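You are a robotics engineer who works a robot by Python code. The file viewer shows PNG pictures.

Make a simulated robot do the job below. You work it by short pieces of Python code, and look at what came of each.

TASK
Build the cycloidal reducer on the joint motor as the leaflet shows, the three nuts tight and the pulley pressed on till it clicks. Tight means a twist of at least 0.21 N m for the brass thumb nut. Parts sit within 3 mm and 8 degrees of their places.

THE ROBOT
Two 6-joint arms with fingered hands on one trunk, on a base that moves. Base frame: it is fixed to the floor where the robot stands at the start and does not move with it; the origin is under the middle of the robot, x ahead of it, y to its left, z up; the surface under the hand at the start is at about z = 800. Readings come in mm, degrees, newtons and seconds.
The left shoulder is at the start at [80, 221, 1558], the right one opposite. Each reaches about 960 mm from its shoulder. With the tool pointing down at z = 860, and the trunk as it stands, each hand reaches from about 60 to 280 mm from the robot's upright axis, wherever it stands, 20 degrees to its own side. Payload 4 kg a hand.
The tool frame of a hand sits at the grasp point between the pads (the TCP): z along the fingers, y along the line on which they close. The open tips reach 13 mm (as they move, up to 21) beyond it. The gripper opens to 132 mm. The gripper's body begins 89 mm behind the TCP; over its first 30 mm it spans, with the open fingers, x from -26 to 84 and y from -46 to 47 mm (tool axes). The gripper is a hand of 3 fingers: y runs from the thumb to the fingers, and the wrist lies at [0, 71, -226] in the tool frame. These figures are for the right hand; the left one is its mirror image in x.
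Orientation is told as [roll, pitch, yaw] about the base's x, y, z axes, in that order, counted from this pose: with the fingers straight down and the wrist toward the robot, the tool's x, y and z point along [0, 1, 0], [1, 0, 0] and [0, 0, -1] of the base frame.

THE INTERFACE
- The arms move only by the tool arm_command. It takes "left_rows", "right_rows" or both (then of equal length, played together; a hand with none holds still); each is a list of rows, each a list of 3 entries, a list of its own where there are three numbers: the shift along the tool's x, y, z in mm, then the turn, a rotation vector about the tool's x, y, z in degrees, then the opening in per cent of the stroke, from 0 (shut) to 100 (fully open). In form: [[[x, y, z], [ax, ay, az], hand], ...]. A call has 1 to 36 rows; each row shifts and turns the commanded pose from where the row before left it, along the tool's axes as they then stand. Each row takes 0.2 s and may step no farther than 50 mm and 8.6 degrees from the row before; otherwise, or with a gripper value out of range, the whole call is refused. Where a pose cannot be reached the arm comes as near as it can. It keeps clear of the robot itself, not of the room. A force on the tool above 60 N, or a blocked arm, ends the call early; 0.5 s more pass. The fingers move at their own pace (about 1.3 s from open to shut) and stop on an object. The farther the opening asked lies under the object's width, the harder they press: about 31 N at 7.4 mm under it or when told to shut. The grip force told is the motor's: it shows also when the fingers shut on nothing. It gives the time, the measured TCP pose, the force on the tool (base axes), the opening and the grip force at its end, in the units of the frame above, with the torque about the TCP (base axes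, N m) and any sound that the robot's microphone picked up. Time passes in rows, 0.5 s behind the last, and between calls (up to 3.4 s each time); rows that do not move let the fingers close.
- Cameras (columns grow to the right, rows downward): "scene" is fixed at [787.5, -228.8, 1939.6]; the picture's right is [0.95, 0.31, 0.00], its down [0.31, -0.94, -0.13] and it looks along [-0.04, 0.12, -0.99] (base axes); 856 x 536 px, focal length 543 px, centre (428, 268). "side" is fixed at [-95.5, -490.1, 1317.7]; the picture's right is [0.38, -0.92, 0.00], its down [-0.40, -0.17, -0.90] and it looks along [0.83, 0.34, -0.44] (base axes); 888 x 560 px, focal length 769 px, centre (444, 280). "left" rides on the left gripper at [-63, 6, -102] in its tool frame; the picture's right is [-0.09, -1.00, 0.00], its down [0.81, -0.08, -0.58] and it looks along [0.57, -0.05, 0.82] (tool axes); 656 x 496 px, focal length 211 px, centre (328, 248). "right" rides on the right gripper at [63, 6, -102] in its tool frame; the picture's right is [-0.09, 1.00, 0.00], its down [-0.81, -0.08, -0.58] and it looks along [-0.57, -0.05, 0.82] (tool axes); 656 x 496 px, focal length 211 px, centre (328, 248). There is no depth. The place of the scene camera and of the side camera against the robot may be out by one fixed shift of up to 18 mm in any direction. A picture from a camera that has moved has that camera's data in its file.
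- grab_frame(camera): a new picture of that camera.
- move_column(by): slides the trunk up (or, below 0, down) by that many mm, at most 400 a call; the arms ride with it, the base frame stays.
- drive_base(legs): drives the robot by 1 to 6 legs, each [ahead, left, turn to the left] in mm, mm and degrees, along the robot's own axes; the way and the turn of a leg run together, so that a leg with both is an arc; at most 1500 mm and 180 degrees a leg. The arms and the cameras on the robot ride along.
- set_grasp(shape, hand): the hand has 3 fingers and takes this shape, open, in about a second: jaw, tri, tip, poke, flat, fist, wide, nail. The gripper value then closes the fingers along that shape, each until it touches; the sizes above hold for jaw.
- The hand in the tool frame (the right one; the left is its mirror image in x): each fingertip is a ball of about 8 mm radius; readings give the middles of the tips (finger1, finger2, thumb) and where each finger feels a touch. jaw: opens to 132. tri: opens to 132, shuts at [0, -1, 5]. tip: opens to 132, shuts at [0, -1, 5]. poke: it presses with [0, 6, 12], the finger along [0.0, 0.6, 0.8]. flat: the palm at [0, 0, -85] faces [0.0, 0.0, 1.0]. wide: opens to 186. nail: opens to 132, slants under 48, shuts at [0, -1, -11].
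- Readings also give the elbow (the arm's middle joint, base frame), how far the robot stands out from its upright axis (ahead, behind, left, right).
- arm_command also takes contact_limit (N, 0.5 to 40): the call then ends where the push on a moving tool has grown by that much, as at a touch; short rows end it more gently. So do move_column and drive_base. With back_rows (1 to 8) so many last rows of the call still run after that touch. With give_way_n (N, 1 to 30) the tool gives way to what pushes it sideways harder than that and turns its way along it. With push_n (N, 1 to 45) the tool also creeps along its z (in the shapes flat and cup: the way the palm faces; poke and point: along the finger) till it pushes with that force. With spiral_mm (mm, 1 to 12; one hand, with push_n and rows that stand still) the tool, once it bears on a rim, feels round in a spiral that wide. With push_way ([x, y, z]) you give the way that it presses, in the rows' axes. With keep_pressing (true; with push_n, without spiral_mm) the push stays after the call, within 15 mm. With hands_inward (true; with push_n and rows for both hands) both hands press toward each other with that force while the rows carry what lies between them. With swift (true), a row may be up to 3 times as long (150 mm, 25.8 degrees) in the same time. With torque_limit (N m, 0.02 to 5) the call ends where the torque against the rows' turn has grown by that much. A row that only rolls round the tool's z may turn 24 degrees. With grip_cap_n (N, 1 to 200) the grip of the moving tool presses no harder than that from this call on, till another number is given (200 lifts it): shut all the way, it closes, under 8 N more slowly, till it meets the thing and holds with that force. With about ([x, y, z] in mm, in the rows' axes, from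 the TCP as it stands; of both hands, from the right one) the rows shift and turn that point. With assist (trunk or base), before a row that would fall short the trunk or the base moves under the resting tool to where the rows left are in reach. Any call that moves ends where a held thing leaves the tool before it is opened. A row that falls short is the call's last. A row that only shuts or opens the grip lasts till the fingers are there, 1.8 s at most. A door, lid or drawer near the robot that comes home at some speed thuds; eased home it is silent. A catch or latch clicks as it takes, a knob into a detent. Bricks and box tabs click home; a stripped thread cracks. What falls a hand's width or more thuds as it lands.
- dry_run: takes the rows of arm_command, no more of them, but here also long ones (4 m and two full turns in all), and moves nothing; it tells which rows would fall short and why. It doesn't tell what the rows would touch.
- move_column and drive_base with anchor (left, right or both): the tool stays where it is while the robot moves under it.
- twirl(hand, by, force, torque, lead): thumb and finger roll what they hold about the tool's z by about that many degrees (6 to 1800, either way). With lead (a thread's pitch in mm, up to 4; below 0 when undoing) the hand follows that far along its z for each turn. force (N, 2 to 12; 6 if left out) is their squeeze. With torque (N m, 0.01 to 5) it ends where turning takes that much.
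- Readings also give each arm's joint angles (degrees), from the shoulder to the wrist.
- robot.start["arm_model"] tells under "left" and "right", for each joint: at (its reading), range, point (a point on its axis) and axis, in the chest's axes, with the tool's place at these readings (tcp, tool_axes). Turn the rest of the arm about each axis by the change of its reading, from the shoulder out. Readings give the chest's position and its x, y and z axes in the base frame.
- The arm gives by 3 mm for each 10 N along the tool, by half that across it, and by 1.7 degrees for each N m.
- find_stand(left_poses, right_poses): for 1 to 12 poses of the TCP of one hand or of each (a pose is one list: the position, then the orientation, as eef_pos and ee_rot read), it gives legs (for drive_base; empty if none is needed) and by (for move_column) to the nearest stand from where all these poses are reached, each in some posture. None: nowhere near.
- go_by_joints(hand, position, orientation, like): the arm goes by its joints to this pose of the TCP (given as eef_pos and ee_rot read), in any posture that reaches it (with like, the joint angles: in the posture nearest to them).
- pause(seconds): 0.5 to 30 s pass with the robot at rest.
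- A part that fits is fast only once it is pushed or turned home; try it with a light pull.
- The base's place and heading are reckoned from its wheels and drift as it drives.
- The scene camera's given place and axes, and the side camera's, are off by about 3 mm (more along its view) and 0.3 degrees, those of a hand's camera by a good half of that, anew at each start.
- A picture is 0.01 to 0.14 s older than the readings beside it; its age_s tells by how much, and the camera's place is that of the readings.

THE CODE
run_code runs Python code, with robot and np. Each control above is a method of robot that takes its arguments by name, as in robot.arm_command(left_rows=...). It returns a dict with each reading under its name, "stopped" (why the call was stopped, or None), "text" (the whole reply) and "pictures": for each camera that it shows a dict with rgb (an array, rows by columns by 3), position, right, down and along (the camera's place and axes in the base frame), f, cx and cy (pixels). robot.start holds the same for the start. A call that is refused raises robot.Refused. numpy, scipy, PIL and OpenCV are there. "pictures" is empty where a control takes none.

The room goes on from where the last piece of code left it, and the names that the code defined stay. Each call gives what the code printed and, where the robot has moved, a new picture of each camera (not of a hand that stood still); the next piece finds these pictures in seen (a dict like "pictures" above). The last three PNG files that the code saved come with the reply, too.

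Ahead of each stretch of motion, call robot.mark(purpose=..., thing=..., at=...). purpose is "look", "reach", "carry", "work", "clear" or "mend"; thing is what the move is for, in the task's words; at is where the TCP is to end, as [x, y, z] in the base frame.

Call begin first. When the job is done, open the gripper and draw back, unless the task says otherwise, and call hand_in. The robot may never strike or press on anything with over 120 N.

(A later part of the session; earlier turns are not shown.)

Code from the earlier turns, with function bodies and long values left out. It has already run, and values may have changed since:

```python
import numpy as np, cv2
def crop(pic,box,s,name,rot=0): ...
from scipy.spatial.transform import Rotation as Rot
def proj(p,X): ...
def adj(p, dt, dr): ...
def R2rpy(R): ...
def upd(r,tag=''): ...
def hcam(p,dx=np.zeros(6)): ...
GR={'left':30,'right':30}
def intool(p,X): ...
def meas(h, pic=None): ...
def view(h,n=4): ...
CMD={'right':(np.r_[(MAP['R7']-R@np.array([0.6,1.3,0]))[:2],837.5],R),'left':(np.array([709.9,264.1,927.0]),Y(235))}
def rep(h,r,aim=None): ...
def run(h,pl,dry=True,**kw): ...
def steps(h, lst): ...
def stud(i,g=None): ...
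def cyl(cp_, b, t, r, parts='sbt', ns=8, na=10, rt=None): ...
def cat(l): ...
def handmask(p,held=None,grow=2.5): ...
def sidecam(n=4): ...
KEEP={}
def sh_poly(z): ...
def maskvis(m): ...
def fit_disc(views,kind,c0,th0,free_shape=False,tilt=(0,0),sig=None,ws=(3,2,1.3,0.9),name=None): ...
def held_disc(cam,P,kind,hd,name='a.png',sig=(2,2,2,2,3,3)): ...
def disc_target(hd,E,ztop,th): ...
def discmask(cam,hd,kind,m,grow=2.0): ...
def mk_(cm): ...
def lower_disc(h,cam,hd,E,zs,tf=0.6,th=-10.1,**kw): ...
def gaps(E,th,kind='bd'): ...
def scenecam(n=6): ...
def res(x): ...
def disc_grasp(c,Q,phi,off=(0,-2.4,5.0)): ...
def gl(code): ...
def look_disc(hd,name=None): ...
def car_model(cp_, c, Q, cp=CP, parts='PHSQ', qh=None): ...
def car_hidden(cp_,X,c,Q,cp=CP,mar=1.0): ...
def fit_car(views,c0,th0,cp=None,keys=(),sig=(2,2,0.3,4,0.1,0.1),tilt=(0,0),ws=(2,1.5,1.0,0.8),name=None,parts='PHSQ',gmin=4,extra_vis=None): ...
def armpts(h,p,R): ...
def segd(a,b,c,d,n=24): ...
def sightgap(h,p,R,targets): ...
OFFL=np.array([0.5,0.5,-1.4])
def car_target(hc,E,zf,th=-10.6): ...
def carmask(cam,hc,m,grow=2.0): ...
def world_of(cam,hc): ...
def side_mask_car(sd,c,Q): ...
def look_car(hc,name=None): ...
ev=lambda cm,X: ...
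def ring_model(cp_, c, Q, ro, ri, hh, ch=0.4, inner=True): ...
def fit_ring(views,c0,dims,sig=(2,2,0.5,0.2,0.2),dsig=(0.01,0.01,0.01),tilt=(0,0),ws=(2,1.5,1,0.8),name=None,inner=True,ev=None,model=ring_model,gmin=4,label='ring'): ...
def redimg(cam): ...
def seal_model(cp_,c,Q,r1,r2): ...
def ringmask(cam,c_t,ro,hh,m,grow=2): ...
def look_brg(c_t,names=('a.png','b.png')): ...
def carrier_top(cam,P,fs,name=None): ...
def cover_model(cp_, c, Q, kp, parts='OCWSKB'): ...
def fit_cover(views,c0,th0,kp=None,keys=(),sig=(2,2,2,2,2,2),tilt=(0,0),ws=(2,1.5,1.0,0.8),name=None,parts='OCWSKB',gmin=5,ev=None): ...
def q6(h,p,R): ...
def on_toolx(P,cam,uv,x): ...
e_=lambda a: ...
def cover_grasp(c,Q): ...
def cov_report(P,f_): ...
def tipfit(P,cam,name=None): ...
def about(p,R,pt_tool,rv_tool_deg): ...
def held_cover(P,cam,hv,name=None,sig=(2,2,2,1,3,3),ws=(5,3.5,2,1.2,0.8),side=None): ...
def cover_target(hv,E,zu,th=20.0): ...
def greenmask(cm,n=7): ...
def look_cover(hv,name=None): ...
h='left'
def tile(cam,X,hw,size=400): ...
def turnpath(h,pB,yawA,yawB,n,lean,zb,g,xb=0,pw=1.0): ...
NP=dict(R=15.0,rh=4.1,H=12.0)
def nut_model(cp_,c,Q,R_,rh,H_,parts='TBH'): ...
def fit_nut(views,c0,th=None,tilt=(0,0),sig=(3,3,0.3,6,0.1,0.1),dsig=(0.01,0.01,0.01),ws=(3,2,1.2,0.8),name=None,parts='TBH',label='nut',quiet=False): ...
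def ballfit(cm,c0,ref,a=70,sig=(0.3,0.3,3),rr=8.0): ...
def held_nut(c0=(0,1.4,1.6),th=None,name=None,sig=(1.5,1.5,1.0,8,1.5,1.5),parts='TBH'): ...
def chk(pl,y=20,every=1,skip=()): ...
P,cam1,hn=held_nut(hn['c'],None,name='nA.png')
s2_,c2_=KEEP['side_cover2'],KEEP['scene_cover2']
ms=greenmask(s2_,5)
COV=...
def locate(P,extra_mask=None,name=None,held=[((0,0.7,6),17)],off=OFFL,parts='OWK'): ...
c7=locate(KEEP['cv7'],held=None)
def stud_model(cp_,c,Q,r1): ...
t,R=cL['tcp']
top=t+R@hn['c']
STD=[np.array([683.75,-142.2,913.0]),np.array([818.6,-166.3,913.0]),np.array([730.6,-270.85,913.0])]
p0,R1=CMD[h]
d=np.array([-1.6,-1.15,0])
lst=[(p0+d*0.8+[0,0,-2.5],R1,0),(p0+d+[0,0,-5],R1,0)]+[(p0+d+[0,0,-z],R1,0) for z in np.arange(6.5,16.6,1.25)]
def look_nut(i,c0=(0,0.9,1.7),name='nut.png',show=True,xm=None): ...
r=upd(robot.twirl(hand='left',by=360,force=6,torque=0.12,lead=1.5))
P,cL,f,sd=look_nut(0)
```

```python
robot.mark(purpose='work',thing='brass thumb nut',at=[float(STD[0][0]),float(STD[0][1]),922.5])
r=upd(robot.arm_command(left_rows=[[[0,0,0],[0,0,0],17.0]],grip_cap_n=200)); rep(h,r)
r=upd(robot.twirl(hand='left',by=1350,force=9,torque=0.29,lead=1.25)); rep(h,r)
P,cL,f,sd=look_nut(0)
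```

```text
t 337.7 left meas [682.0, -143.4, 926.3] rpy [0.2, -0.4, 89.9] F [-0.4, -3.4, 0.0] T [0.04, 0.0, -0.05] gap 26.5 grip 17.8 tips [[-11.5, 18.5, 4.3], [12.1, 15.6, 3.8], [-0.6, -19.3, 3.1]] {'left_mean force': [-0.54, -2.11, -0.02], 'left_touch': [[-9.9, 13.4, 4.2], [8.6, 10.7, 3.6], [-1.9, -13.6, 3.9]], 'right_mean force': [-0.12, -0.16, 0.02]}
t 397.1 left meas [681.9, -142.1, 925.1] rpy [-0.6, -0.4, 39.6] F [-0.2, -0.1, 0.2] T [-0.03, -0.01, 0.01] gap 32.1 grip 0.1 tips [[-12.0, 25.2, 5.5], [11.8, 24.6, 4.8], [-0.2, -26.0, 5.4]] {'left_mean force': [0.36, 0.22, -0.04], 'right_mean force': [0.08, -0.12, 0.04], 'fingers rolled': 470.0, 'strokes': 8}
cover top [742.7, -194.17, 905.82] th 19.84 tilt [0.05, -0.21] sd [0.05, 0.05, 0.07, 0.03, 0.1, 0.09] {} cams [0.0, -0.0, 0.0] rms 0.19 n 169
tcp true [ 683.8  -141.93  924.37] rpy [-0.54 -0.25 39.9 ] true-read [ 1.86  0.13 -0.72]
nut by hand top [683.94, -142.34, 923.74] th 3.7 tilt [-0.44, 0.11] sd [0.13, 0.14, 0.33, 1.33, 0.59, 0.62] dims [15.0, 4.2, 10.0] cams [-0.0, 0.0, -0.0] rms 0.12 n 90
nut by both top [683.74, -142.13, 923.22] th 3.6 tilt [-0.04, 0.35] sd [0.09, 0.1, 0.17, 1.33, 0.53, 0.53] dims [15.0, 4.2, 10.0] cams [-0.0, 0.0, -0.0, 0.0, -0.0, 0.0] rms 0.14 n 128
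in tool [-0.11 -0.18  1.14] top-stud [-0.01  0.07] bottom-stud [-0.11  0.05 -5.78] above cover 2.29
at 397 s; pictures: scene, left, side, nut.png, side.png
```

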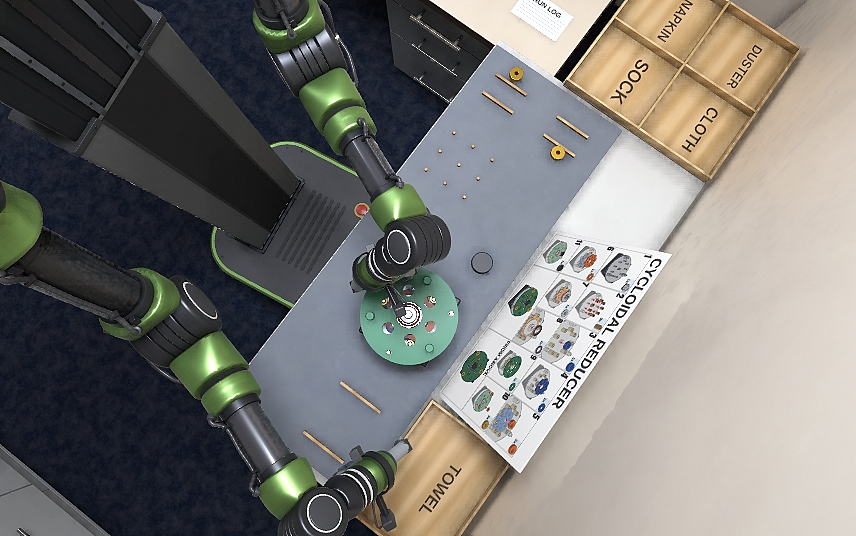

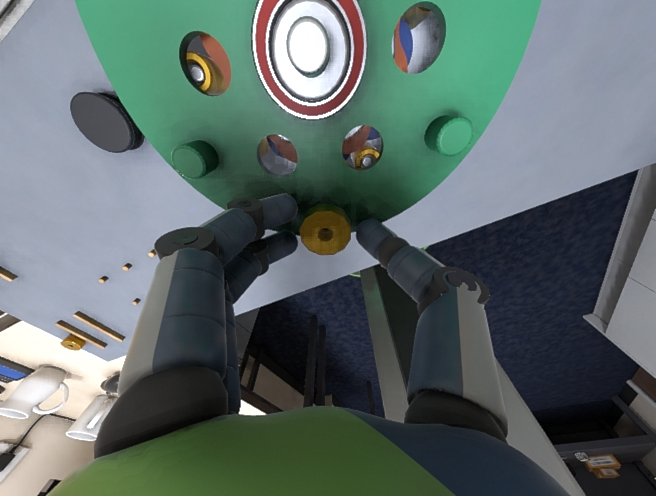

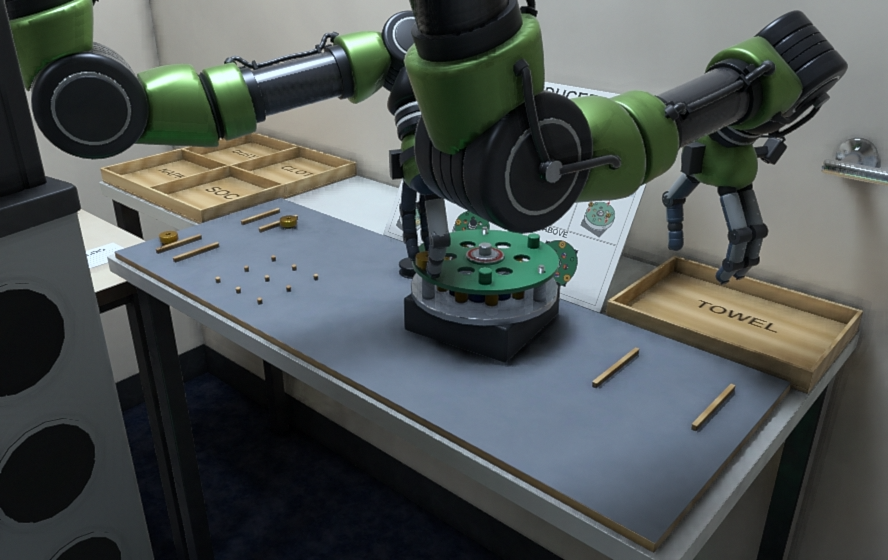

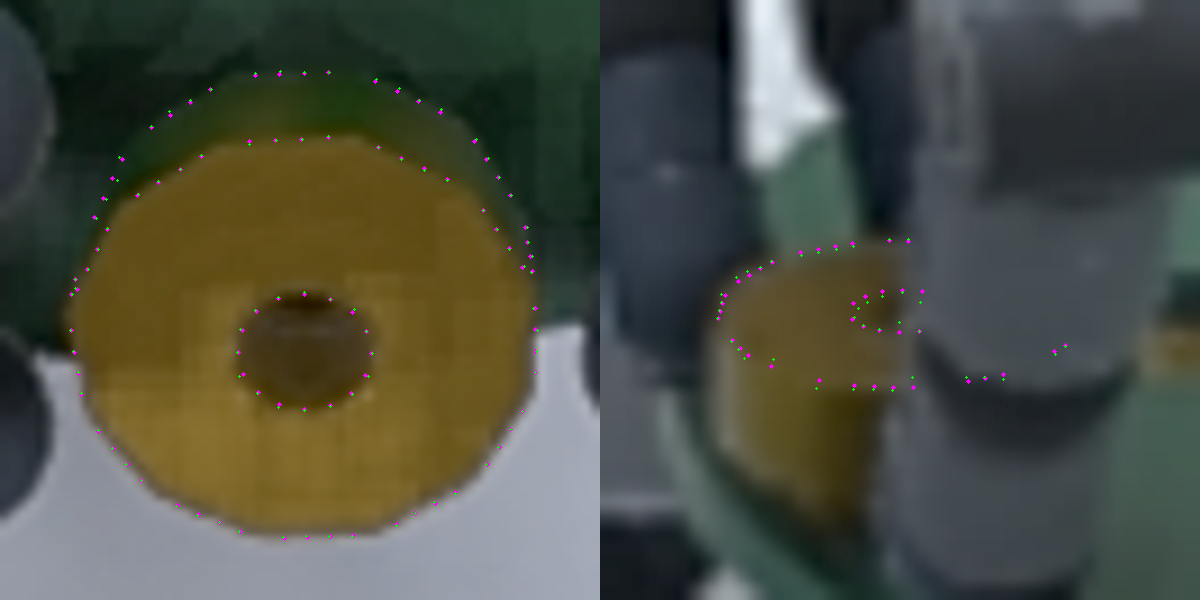

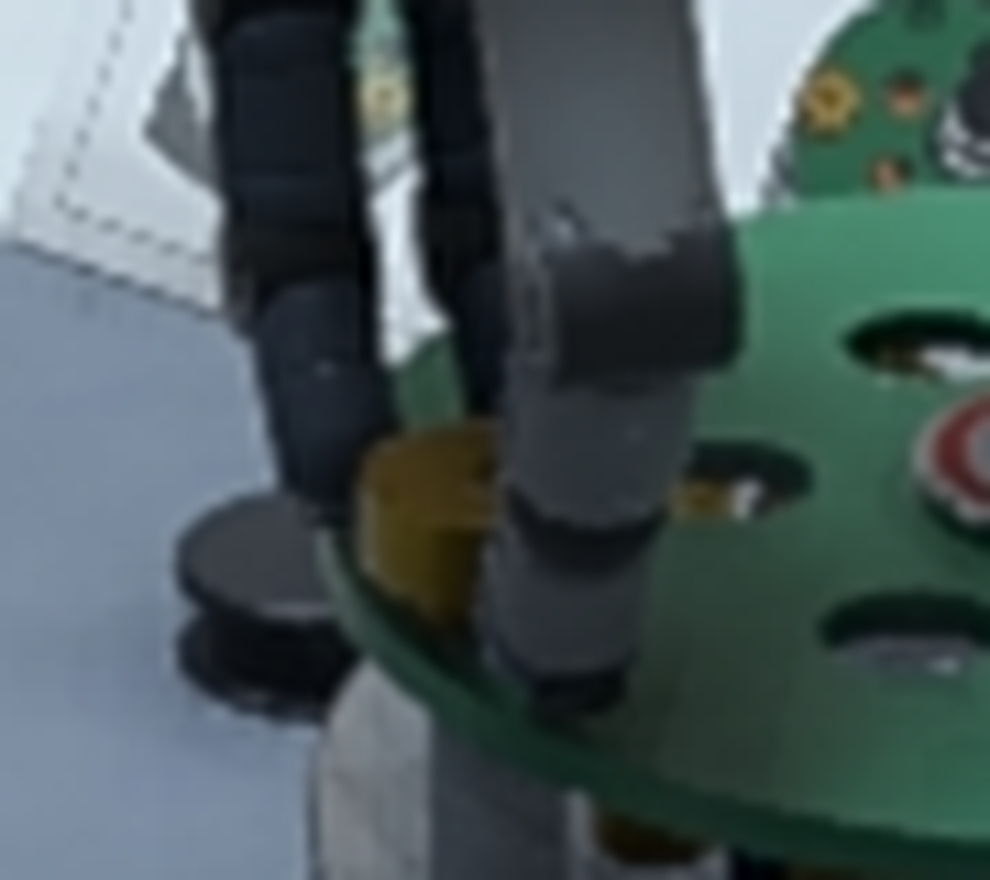

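```python
print({k:v for k,v in r.items() if 'allow' in k})
YAW=[40.0]
def strokes(n,hi,lo,dz,shut=18.6,opn=25.0,first_back=True,end_open=True,**kw):
    rows=[]; y=YAW[0]; ys=[]
    for k in range(n):
        if k>0 or first_back:
            b=hi-y; nb=int(np.ceil(b/20.5)); w=np.ones(nb); 
            if nb>2: w[0]=w[-1]=0.72
            for a in w/w.sum()*b: y+=a; rows.append([[0,0,0],[0,0,-float(a)],opn]); ys.append(y)
            rows.append([[0,0,float(dz)],[0,0,0],shut]); ys.append(y)
        t=y-lo; nt=int(np.ceil(t/14.5)); w=np.ones(nt); w[0]=w[-1]=0.65
        for a in w/w.sum()*t: y-=a; rows.append([[0,0,0],[0,0,float(a)],shut]); ys.append(y)
        if k<n-1 or end_open: rows.append([[0,0,0],[0,0,0],opn]); ys.append(y)
    return rows,ys
def do_strokes(*a,tl=0.15,kw={},**k):
    rows,ys=strokes(*a,**k); assert len(rows)<=36,len(rows)
    t=robot.dry_run(left_rows=rows)['text']; assert 'short' not in t,t
    r=upd(robot.arm_command(left_rows=rows,torque_limit=tl,**kw)); rep(h,r); GR[h]=rows[-1][2]
    YAW[0]=ys[-1] if not r.get('stopped') else R2rpy(meas(h)[1])[2]
    return r
rows,ys=strokes(2,110,30,0.2); print(len(rows),np.round(ys))
robot.mark(purpose='work',thing='brass thumb nut',at=[float(STD[0][0]),float(STD[0][1]),923.0])
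r=do_strokes(2,110,30,0.2)
P,cL,f,sd=look_nut(0)
```

```text
{}
24 [ 55.  75.  95. 110. 110. 100.  85.  70.  55.  40.  30.  30.  47.  70.  93. 110. 110. 100.  85.  70.  55.  40.  30.  30.]
t 404.7 left meas [682.9, -141.5, 925.3] rpy [-0.5, -0.3, 29.6] F [0.0, 0.3, -0.1] T [0.0, 0.02, 0.01] gap 32.3 grip 0.0 tips [[-12.5, 23.8, 4.6], [12.1, 23.8, 5.0], [-0.1, -25.2, 4.5]] 
cover top [743.61, -194.06, 905.97] th 19.84 tilt [0.1, -0.19] sd [0.05, 0.05, 0.07, 0.04, 0.11, 0.08] {} cams [0.0, -0.0, 0.0] rms 0.19 n 167
tcp true [ 683.81 -141.48  924.32] rpy [-0.52 -0.11 29.9 ] true-read [ 0.94  0.04 -0.93]
nut by hand top [683.95, -142.48, 923.29] th 23.2 tilt [-0.21, 0.27] sd [0.11, 0.15, 0.33, 1.27, 0.55, 0.61] dims [15.0, 4.2, 10.0] cams [-0.0, 0.0, -0.0] rms 0.09 n 90
nut by both top [683.89, -142.36, 923.05] th 23.1 tilt [-0.15, 0.6] sd [0.08, 0.1, 0.17, 1.24, 0.44, 0.54] dims [15.0, 4.2, 10.0] cams [-0.0, 0.0, 0.0, 0.0, -0.0, -0.0] rms 0.12 n 132
in tool [-0.79 -0.37  1.28] top-stud [ 0.14 -0.16] bottom-stud [-0.03 -0.2  -5.94] above cover 2.13
at 405 s; pictures: scene, left, side, nut.png, side.png
```

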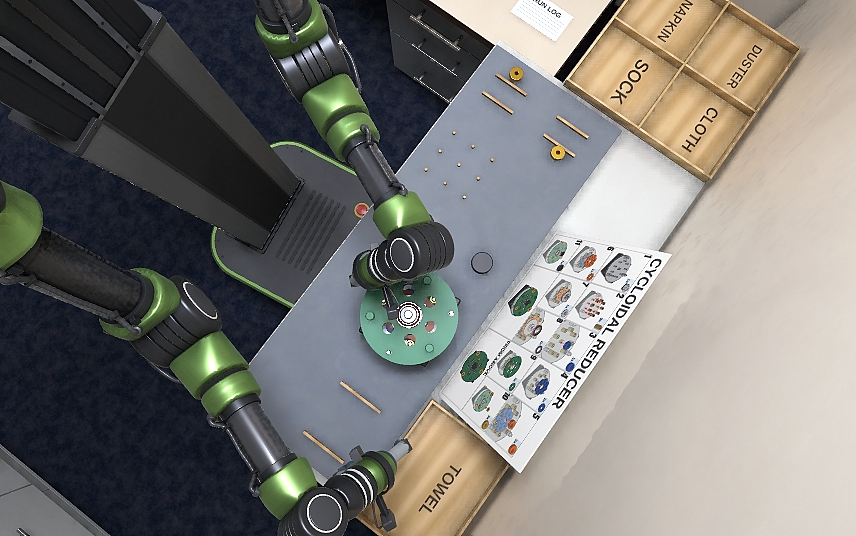

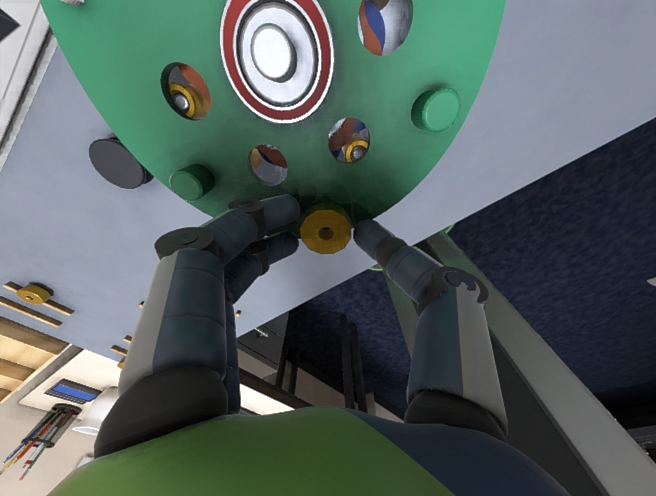

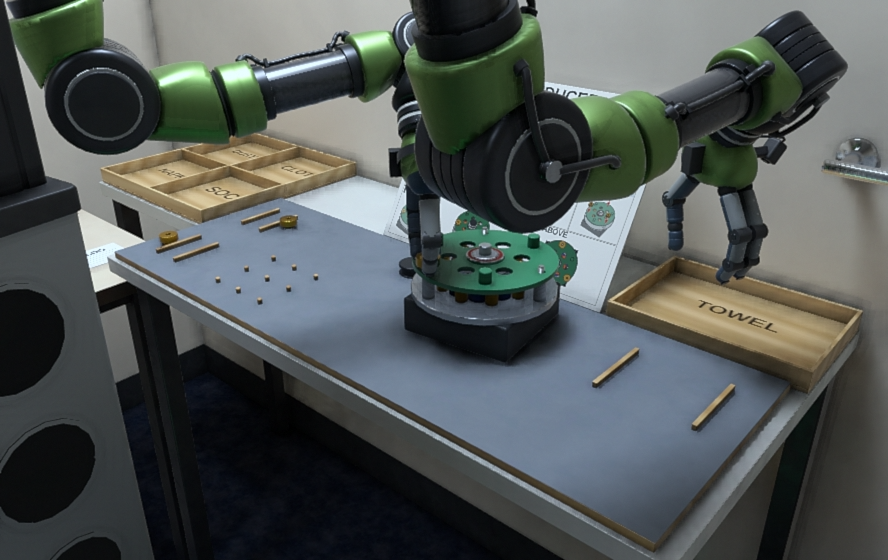

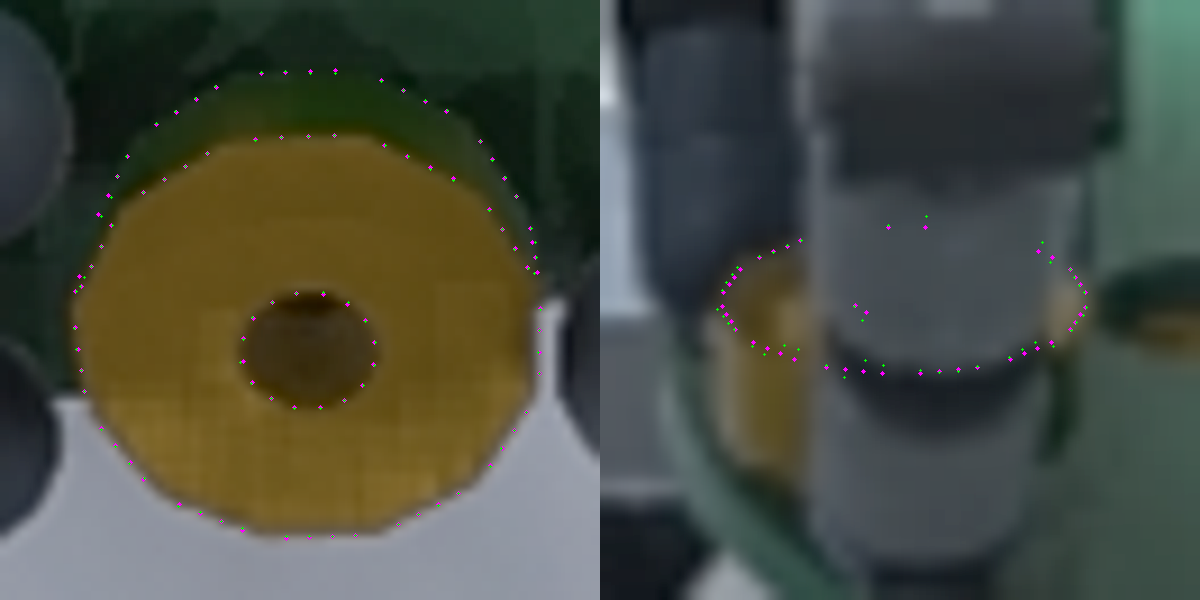

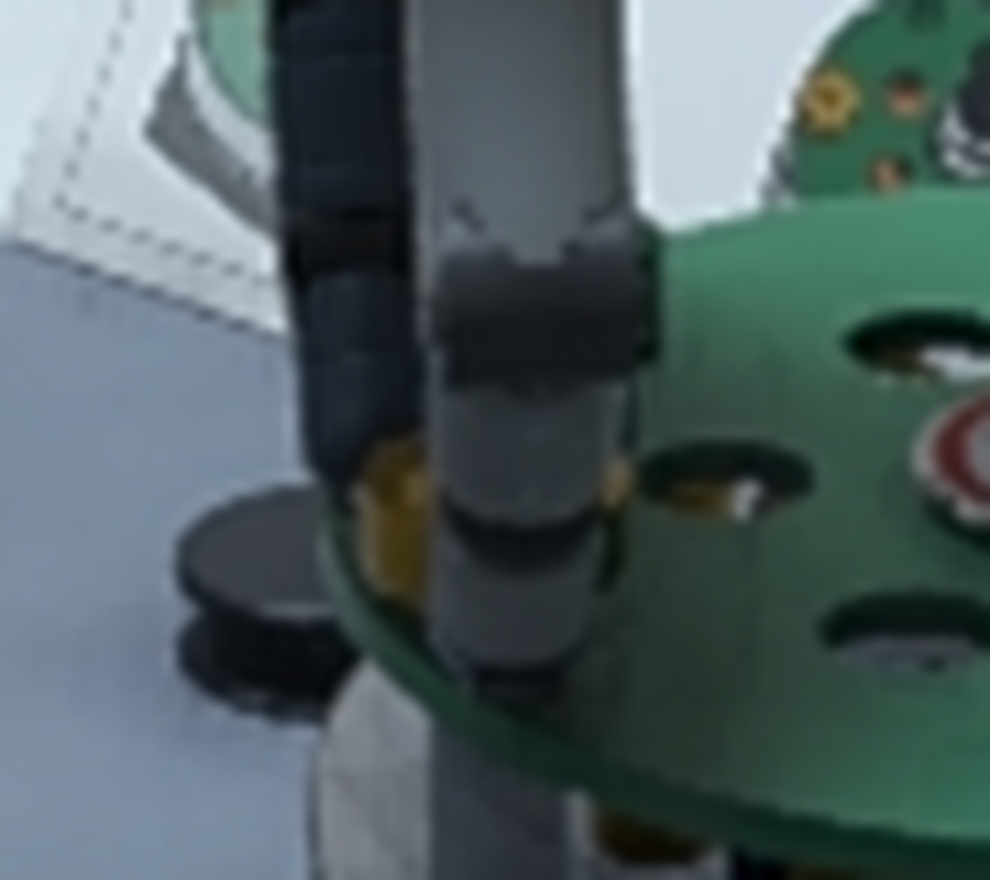

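```python
r=do_strokes(3,110,30,0.2)
if not r.get('stopped'): r=do_strokes(2,110,30,0.2)
def nut_hand(i,c0=(0,0,1.7),name=None,xm=None):
    P=view(h); cL=locate(P,extra_mask=xm); t,R=cL['tcp']; m=handmask(P,None,0.5)
    f=fit_nut([(cL,m,0.001)],np.r_[STD[i][:2],(t+R@np.array(c0,float))[2]],None,sig=(0.02,0.02,2,8,0.3,0.3),ws=(2.5,1.8,1.2,0.8),label='nut on its stud',name=name)
    print('in tool',np.round(intool(cL,f['c']),2),'above cover %.2f'%(f['c'][2]-16-904.93),'th %.1f'%(f['th']%30)); return P,cL,f
P,cL,f=nut_hand(0,name='nut.png')
```

```text
t 415.9 left meas [682.6, -142.4, 924.4] rpy [-0.1, -0.4, 29.6] F [0.0, 0.4, -0.4] T [0.01, -0.03, 0.01] gap 33.7 grip 0.2 tips [[-12.5, 23.8, 4.6], [12.3, 22.6, 4.9], [-0.1, -25.2, 4.5]] 
t 423.5 left meas [681.9, -141.8, 923.0] rpy [-0.5, -0.6, 29.8] F [0.4, -0.6, 0.4] T [0.0, 0.0, 0.02] gap 31.8 grip 0.1 tips [[-12.5, 23.8, 4.6], [12.3, 22.6, 4.9], [-0.1, -25.2, 4.5]] 
cover top [742.73, -194.16, 904.98] th 19.85 tilt [0.13, -0.12] sd [0.05, 0.05, 0.07, 0.03, 0.11, 0.08] {} cams [0.0, -0.0, 0.0] rms 0.20 n 168
tcp true [ 683.67 -141.67  922.98] rpy [-0.51 -0.4  30.08] true-read [ 1.81  0.16 -0.05]
nut on its stud top [683.74, -142.21, 921.81] th 8.5 tilt [-0.03, 0.1] sd [0.02, 0.02, 0.1, 1.26, 0.26, 0.27] dims [15.0, 4.2, 10.0] cams [0.0, 0.0, -0.0] rms 0.14 n 91
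in tool [-0.49 -0.21  1.17] above cover 0.88 th 8.5
at 424 s; pictures: scene, side, nut.png
```

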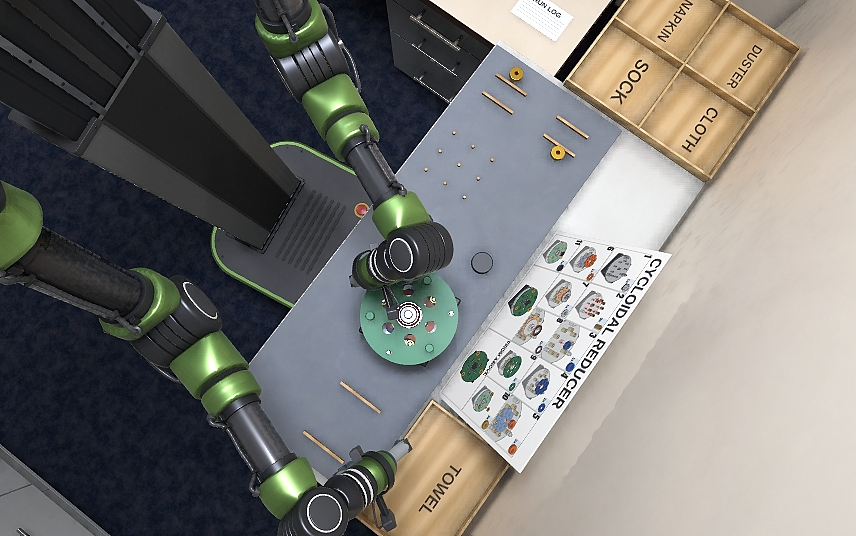

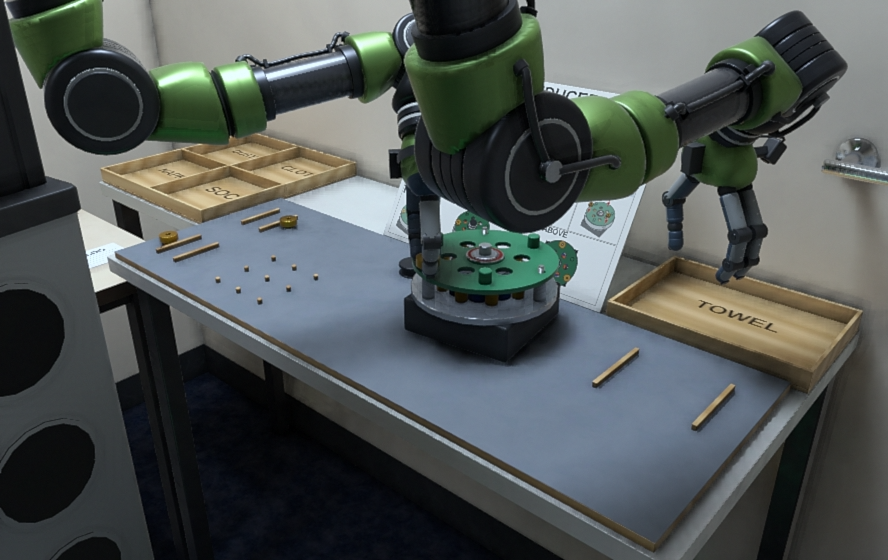

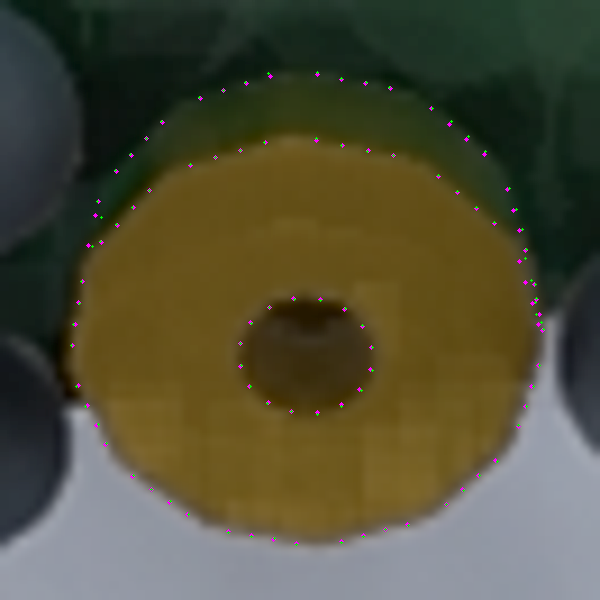

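```python
r=do_strokes(3,110,30,0.0,tl=0.11,end_open=True)
print(YAW)
P,cL,f=nut_hand(0,name='nut.png')
```

```text
t 434.9 left meas [682.9, -142.6, 925.7] rpy [-0.4, -0.2, 29.8] F [1.1, 0.1, -0.8] T [0.04, 0.0, 0.01] gap 33.1 grip 0.1 tips [[-12.5, 23.8, 4.6], [12.1, 24.5, 5.0], [-0.1, -25.2, 4.5]] 
[np.float64(29.999999999999993)]
cover top [742.95, -193.87, 906.72] th 19.78 tilt [0.17, -0.19] sd [0.05, 0.05, 0.08, 0.04, 0.11, 0.09] {} cams [0.0, -0.0, -0.0] rms 0.20 n 165
tcp true [ 684.43 -142.76  923.98] rpy [-0.47  0.06 30.16] true-read [ 1.55 -0.18 -1.75]
nut on its stud top [683.75, -142.21, 921.32] th 24.2 tilt [-0.02, 0.12] sd [0.02, 0.02, 0.1, 1.44, 0.26, 0.27] dims [15.0, 4.2, 10.0] cams [0.0, 0.0, 0.0] rms 0.15 n 91
in tool [ 0.84 -0.31  2.65] above cover 0.39 th 24.2
at 435 s; pictures: scene, side, nut.png
```

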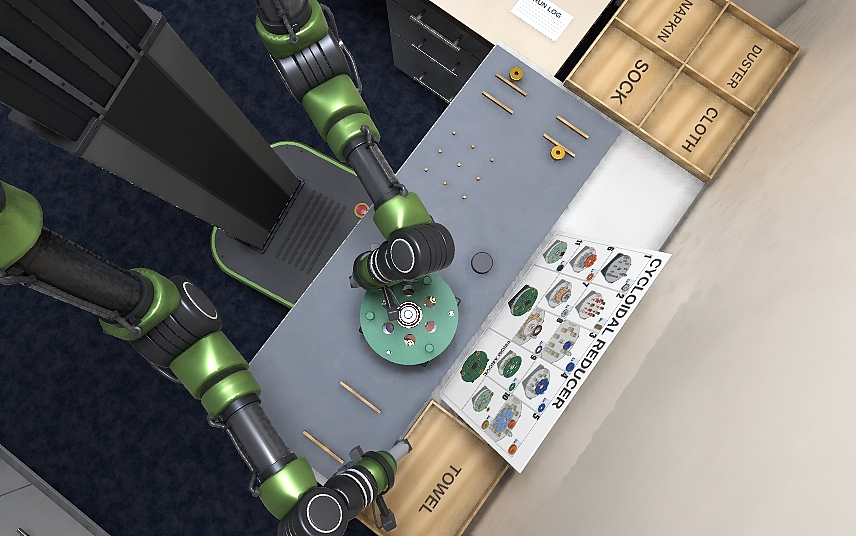

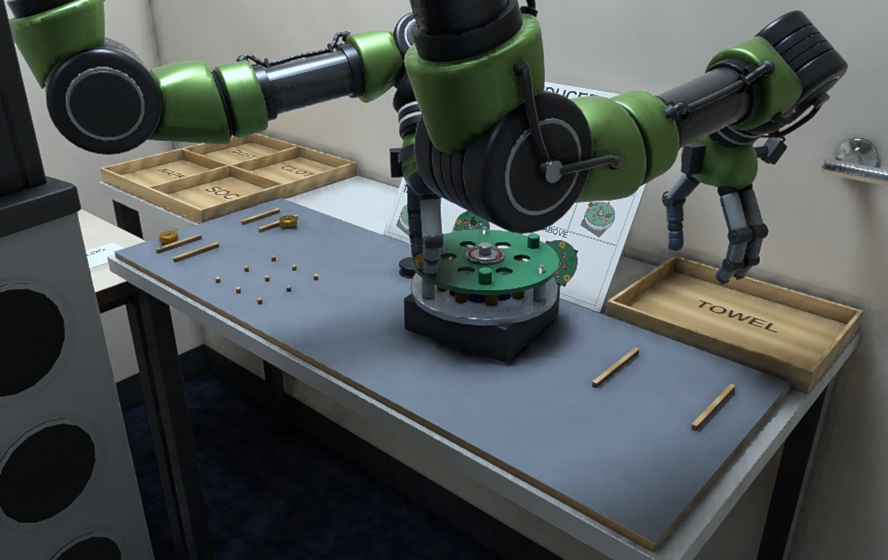

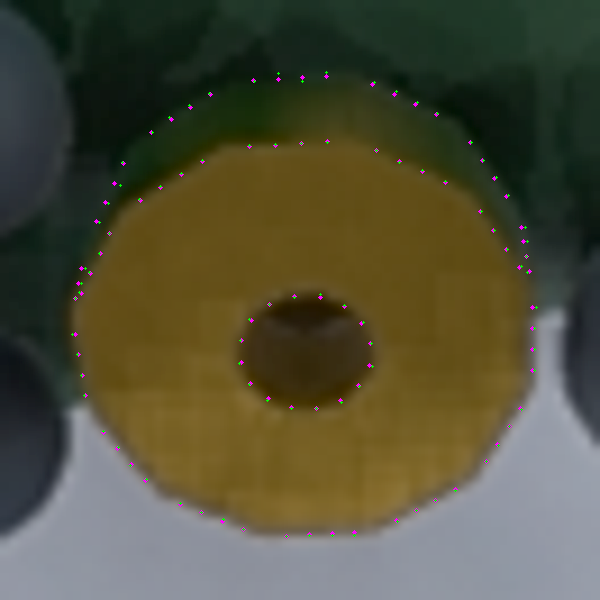

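```python
def regrip(hi,dz=0,shut=16.5,opn=25.0,dxy=(0,0)):
    y=YAW[0]; b=hi-y; rows=[]; nb=int(np.ceil(b/20.5)); w=np.ones(nb)
    if nb>2: w[0]=w[-1]=0.72
    for a in w/w.sum()*b: rows.append([[0,0,0],[0,0,-float(a)],opn])
    rows.append([[float(dxy[0]),float(dxy[1]),float(dz)],[0,0,0],opn]); rows.append([[0,0,0],[0,0,0],shut])
    r=upd(robot.arm_command(left_rows=rows)); rep(h,r); YAW[0]=hi; GR[h]=shut; return r
def wind(deg,step,tl,shut=None):
    shut=GR[h] if shut is None else shut
    rows=[[[0,0,0],[0,0,float(step)],shut]]*int(round(deg/step))
    r=upd(robot.arm_command(left_rows=rows,torque_limit=tl)); rep(h,r)
    YAW[0]=YAW[0]-deg if not r.get('stopped') else R2rpy(meas(h)[1])[2]; return r
r=regrip(95,dz=0.8)
P,cL,f=nut_hand(0)
r=wind(60,3,0.25)
P,cL,f=nut_hand(0,name='nut.png'); print(YAW)
```

```text
t 437.4 left meas [681.4, -142.9, 922.7] rpy [-0.5, -0.1, 94.7] F [-0.6, -2.5, -0.5] T [0.02, 0.03, -0.07] gap 25.9 grip 19.5 tips [[-11.3, 18.4, 3.8], [11.6, 16.0, 3.9], [0.6, -19.3, 3.4]] {'left_touch': [[-10.2, 12.9, 3.5], [9.2, 11.2, 4.0], [-1.7, -13.7, 2.2]]}
cover top [743.53, -194.3, 906.35] th 19.99 tilt [0.04, -0.05] sd [0.03, 0.03, 0.07, 0.03, 0.06, 0.07] {} cams [0.0, 0.0, -0.0] rms 0.19 n 192
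tcp true [ 682.53 -142.48  921.31] rpy [-0.42 -0.05 94.79] true-read [ 1.12  0.42 -1.41]
nut on its stud top [683.75, -142.2, 920.93] th -4.3 tilt [-0.03, -0.06] sd [0.02, 0.02, 0.12, 1.94, 0.29, 0.27] dims [15.0, 4.2, 10.0] cams [0.0, -0.0, -0.0] rms 0.15 n 59
in tool [-1.23  0.17  0.39] above cover -0.00 th 25.7
t 441.9 left meas [681.9, -142.6, 922.0] rpy [-0.1, -0.5, 34.9] F [-3.6, 1.5, -0.2] T [0.0, -0.01, 0.08] gap 24.2 grip 10.0 tips [[-12.0, 18.7, 4.6], [12.3, 17.1, 5.6], [0.2, -20.6, 3.2]] {'left_touch': [[-9.3, 12.9, 4.2], [8.7, 11.4, 3.8], [-1.9, -14.2, 3.1]]}
cover top [742.93, -195.17, 904.75] th 19.55 tilt [0.04, -0.13] sd [0.05, 0.05, 0.07, 0.03, 0.1, 0.08] {} cams [0.0, 0.0, 0.0] rms 0.20 n 169
tcp true [ 683.29 -141.8   922.28] rpy [-0.05 -0.4  35.45] true-read [1.34 0.82 0.28]
nut on its stud top [683.75, -142.2, 921.17] th -0.1 tilt [0.04, 0.04] sd [0.02, 0.02, 0.11, 1.71, 0.27, 0.28] dims [15.0, 4.2, 10.0] cams [-0.0, 0.0, 0.0] rms 0.15 n 63
in tool [-0.6   0.14  1.12] above cover 0.24 th 29.9
[35]
at 442 s; pictures: scene, left, side, nut.png
```

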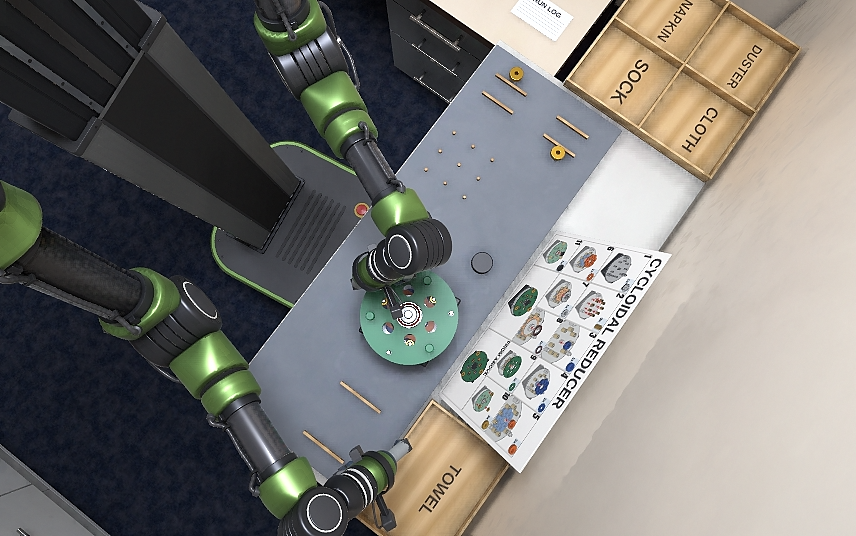

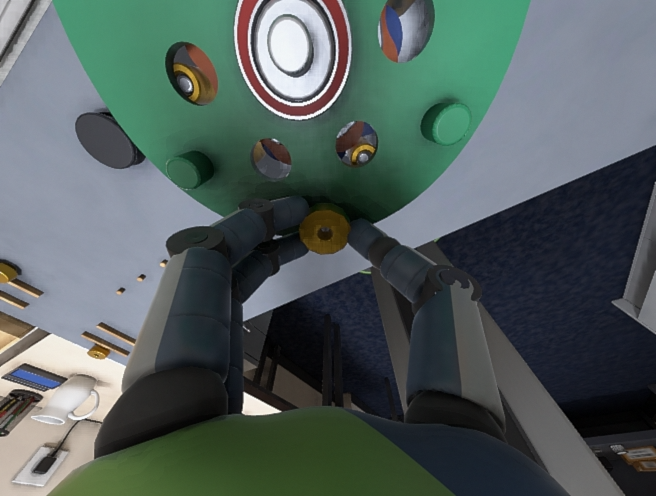

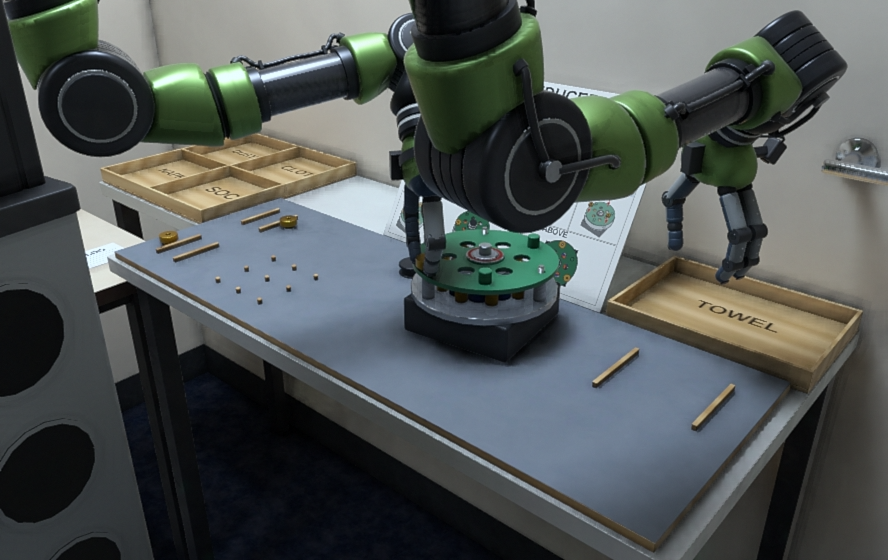

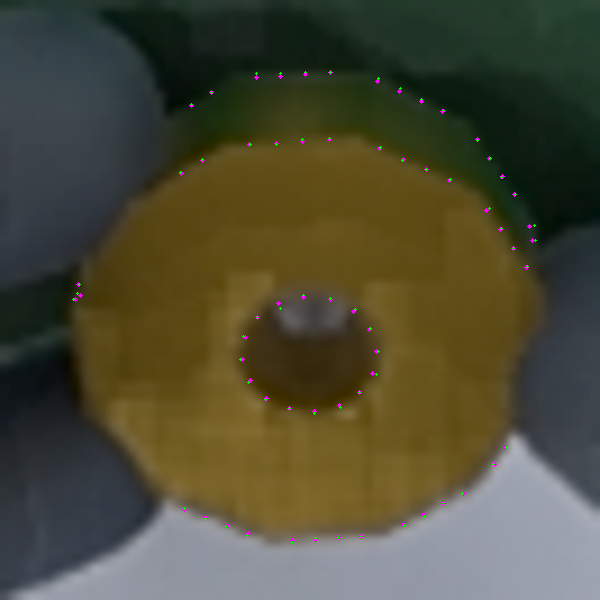

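```python
def regrip(hi,dz=0,shut=0.0,opn=25.0,dxy=(0,0)):
    y=YAW[0]; b=hi-y; rows=[] if GR[h]>=opn else [[[0,0,0],[0,0,0],opn]]; nb=int(np.ceil(b/20.5)); w=np.ones(nb)
    if nb>2: w[0]=w[-1]=0.72
    for a in w/w.sum()*b: rows.append([[0,0,0],[0,0,-float(a)],opn])
    rows.append([[float(dxy[0]),float(dxy[1]),float(dz)],[0,0,0],opn]); rows.append([[0,0,0],[0,0,0],shut])
    r=upd(robot.arm_command(left_rows=rows)); rep(h,r); YAW[0]=hi; GR[h]=shut; return r
r=regrip(100,dz=-0.4,dxy=(-0.8,-0.3))
P,cL,f=nut_hand(0)
T0=r['left_wrist_torque'][2]
r=wind(66,3,float(np.clip(0.27-T0,0.2,0.34)))
P,cL,f=nut_hand(0,name='nut.png'); print(YAW)
```

```text
t 445.5 left meas [682.4, -143.4, 922.4] rpy [-0.4, 0.0, 99.9] F [1.1, -1.9, -1.3] T [0.04, 0.04, 0.08] gap 23.5 grip 30.5 tips [[-12.0, 17.7, 4.0], [12.8, 18.2, 3.7], [0.2, -19.4, 2.6]] {'left_touch': [[-8.9, 12.3, 4.7], [8.0, 14.1, 4.4], [0.5, -13.4, 3.6]]}
cover top [743.52, -194.44, 906.17] th 19.99 tilt [-0.08, -0.16] sd [0.03, 0.03, 0.07, 0.03, 0.06, 0.07] {} cams [0.0, 0.0, 0.0] rms 0.21 n 197
tcp true [ 683.58 -142.92  921.44] rpy [ -0.27  -0.07 100.07] true-read [ 1.15  0.52 -1.  ]
nut on its stud top [683.75, -142.2, 921.33] th -1.5 tilt [-0.04, -0.05] sd [0.02, 0.02, 0.11, 1.82, 0.29, 0.26] dims [15.0, 4.2, 10.0] cams [0.0, 0.0, -0.0] rms 0.16 n 60
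in tool [-0.29  0.67  0.11] above cover 0.40 th 28.5
t 449.6 left meas [682.3, -143.2, 923.1] rpy [-0.2, -0.2, 67.9] F [-1.9, -1.0, 0.2] T [0.05, 0.03, 0.24] gap 23.5 grip 31.2 tips [[-12.1, 15.9, 4.2], [12.8, 18.2, 3.7], [0.2, -19.4, 2.6]] STOP stopped in row 12 (left hand): the torque grew by the amount asked; the commanded pose is now the measured one {'left_touch': [[-8.7, 11.8, 3.5], [8.7, 12.9, 4.2], [1.0, -13.0, 3.1]], 'stopped in row 12 (left hand)': 'the torque grew by the amount asked; the commanded pose is now the measured one'}
cover top [743.15, -194.47, 906.83] th 19.80 tilt [-0.08, -0.15] sd [0.04, 0.05, 0.07, 0.03, 0.06, 0.1] {} cams [0.0, 0.0, -0.0] rms 0.21 n 175
tcp true [ 683.65 -142.87  921.42] rpy [-0.04 -0.27 68.2 ] true-read [ 1.34  0.35 -1.67]
nut on its stud top [683.75, -142.2, 921.09] th 30.0 tilt [-0.02, -0.01] sd [0.02, 0.02, 0.11, 1.93, 0.28, 0.27] dims [15.0, 4.2, 10.0] cams [0.0, 0.0, 0.0] rms 0.16 n 56
in tool [0.16 0.66 0.33] above cover 0.16 th 30.0
[np.float64(67.88603098550098)]
at 450 s; pictures: scene, left, side, nut.png
```

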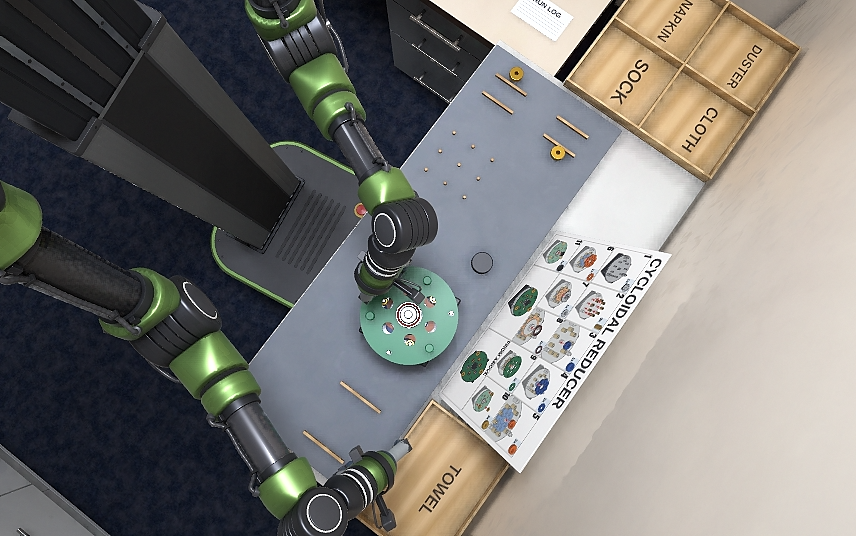

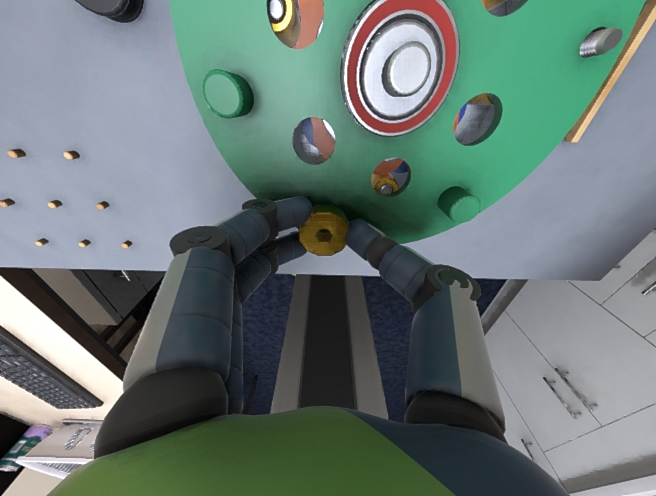

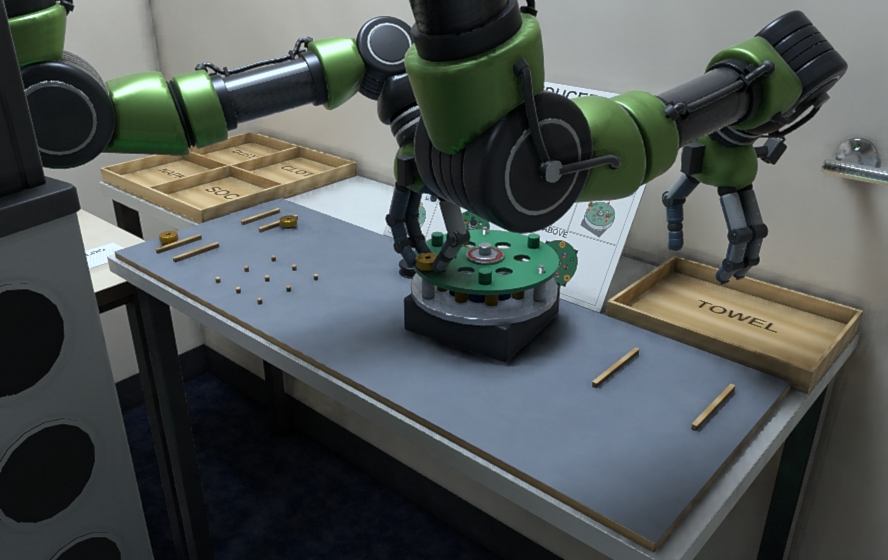

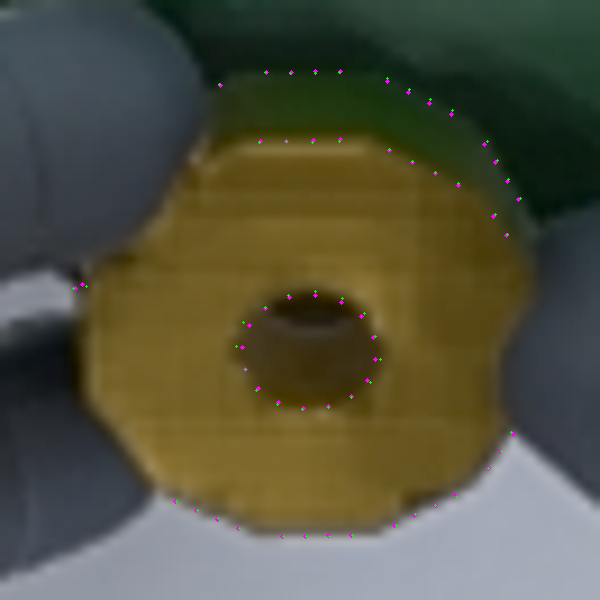

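```python
g=robot.grab_frame(camera='side'); print([k for k in g])
r=wind(10,2,0.12)
P,cL,f=nut_hand(0); print(YAW)
print([robot.grab_frame(camera='side').get('left_wrist_torque') for _ in range(4)])
```

```text
['stopped', 'text', 'taken', 'pictures']
t 452.0 left meas [682.8, -142.9, 922.2] rpy [-0.3, -0.5, 59.4] F [0.0, -0.7, 0.4] T [0.05, -0.01, 0.28] gap 23.6 grip 31.1 tips [[-12.1, 15.9, 4.2], [12.8, 18.2, 3.7], [0.2, -19.4, 2.6]] STOP stopped in row 5 (left hand): the torque grew by the amount asked; the commanded pose is now the measured one {'left_touch': [[-9.2, 12.4, 4.0], [10.6, 12.6, 3.8], [2.2, -13.0, 2.8]], 'stopped in row 5 (left hand)': 'the torque grew by the amount asked; the commanded pose is now the measured one'}
cover top [743.53, -194.0, 905.93] th 19.84 tilt [-0.02, -0.16] sd [0.05, 0.06, 0.07, 0.04, 0.07, 0.11] {} cams [0.0, -0.0, 0.0] rms 0.21 n 173
tcp true [ 683.82 -143.    921.41] rpy [-0.12 -0.4  59.64] true-read [ 1.01 -0.06 -0.81]
nut on its stud top [683.75, -142.2, 921.07] th -5.8 tilt [0.01, 0.04] sd [0.02, 0.02, 0.11, 1.89, 0.28, 0.27] dims [15.0, 4.2, 10.0] cams [0.0, 0.0, -0.0] rms 0.16 n 56
in tool [0.46 0.65 0.34] above cover 0.14 th 24.2
[np.float64(59.36083559257476)]
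[None, None, None, None]
at 452 s; pictures: scene, left, side
```

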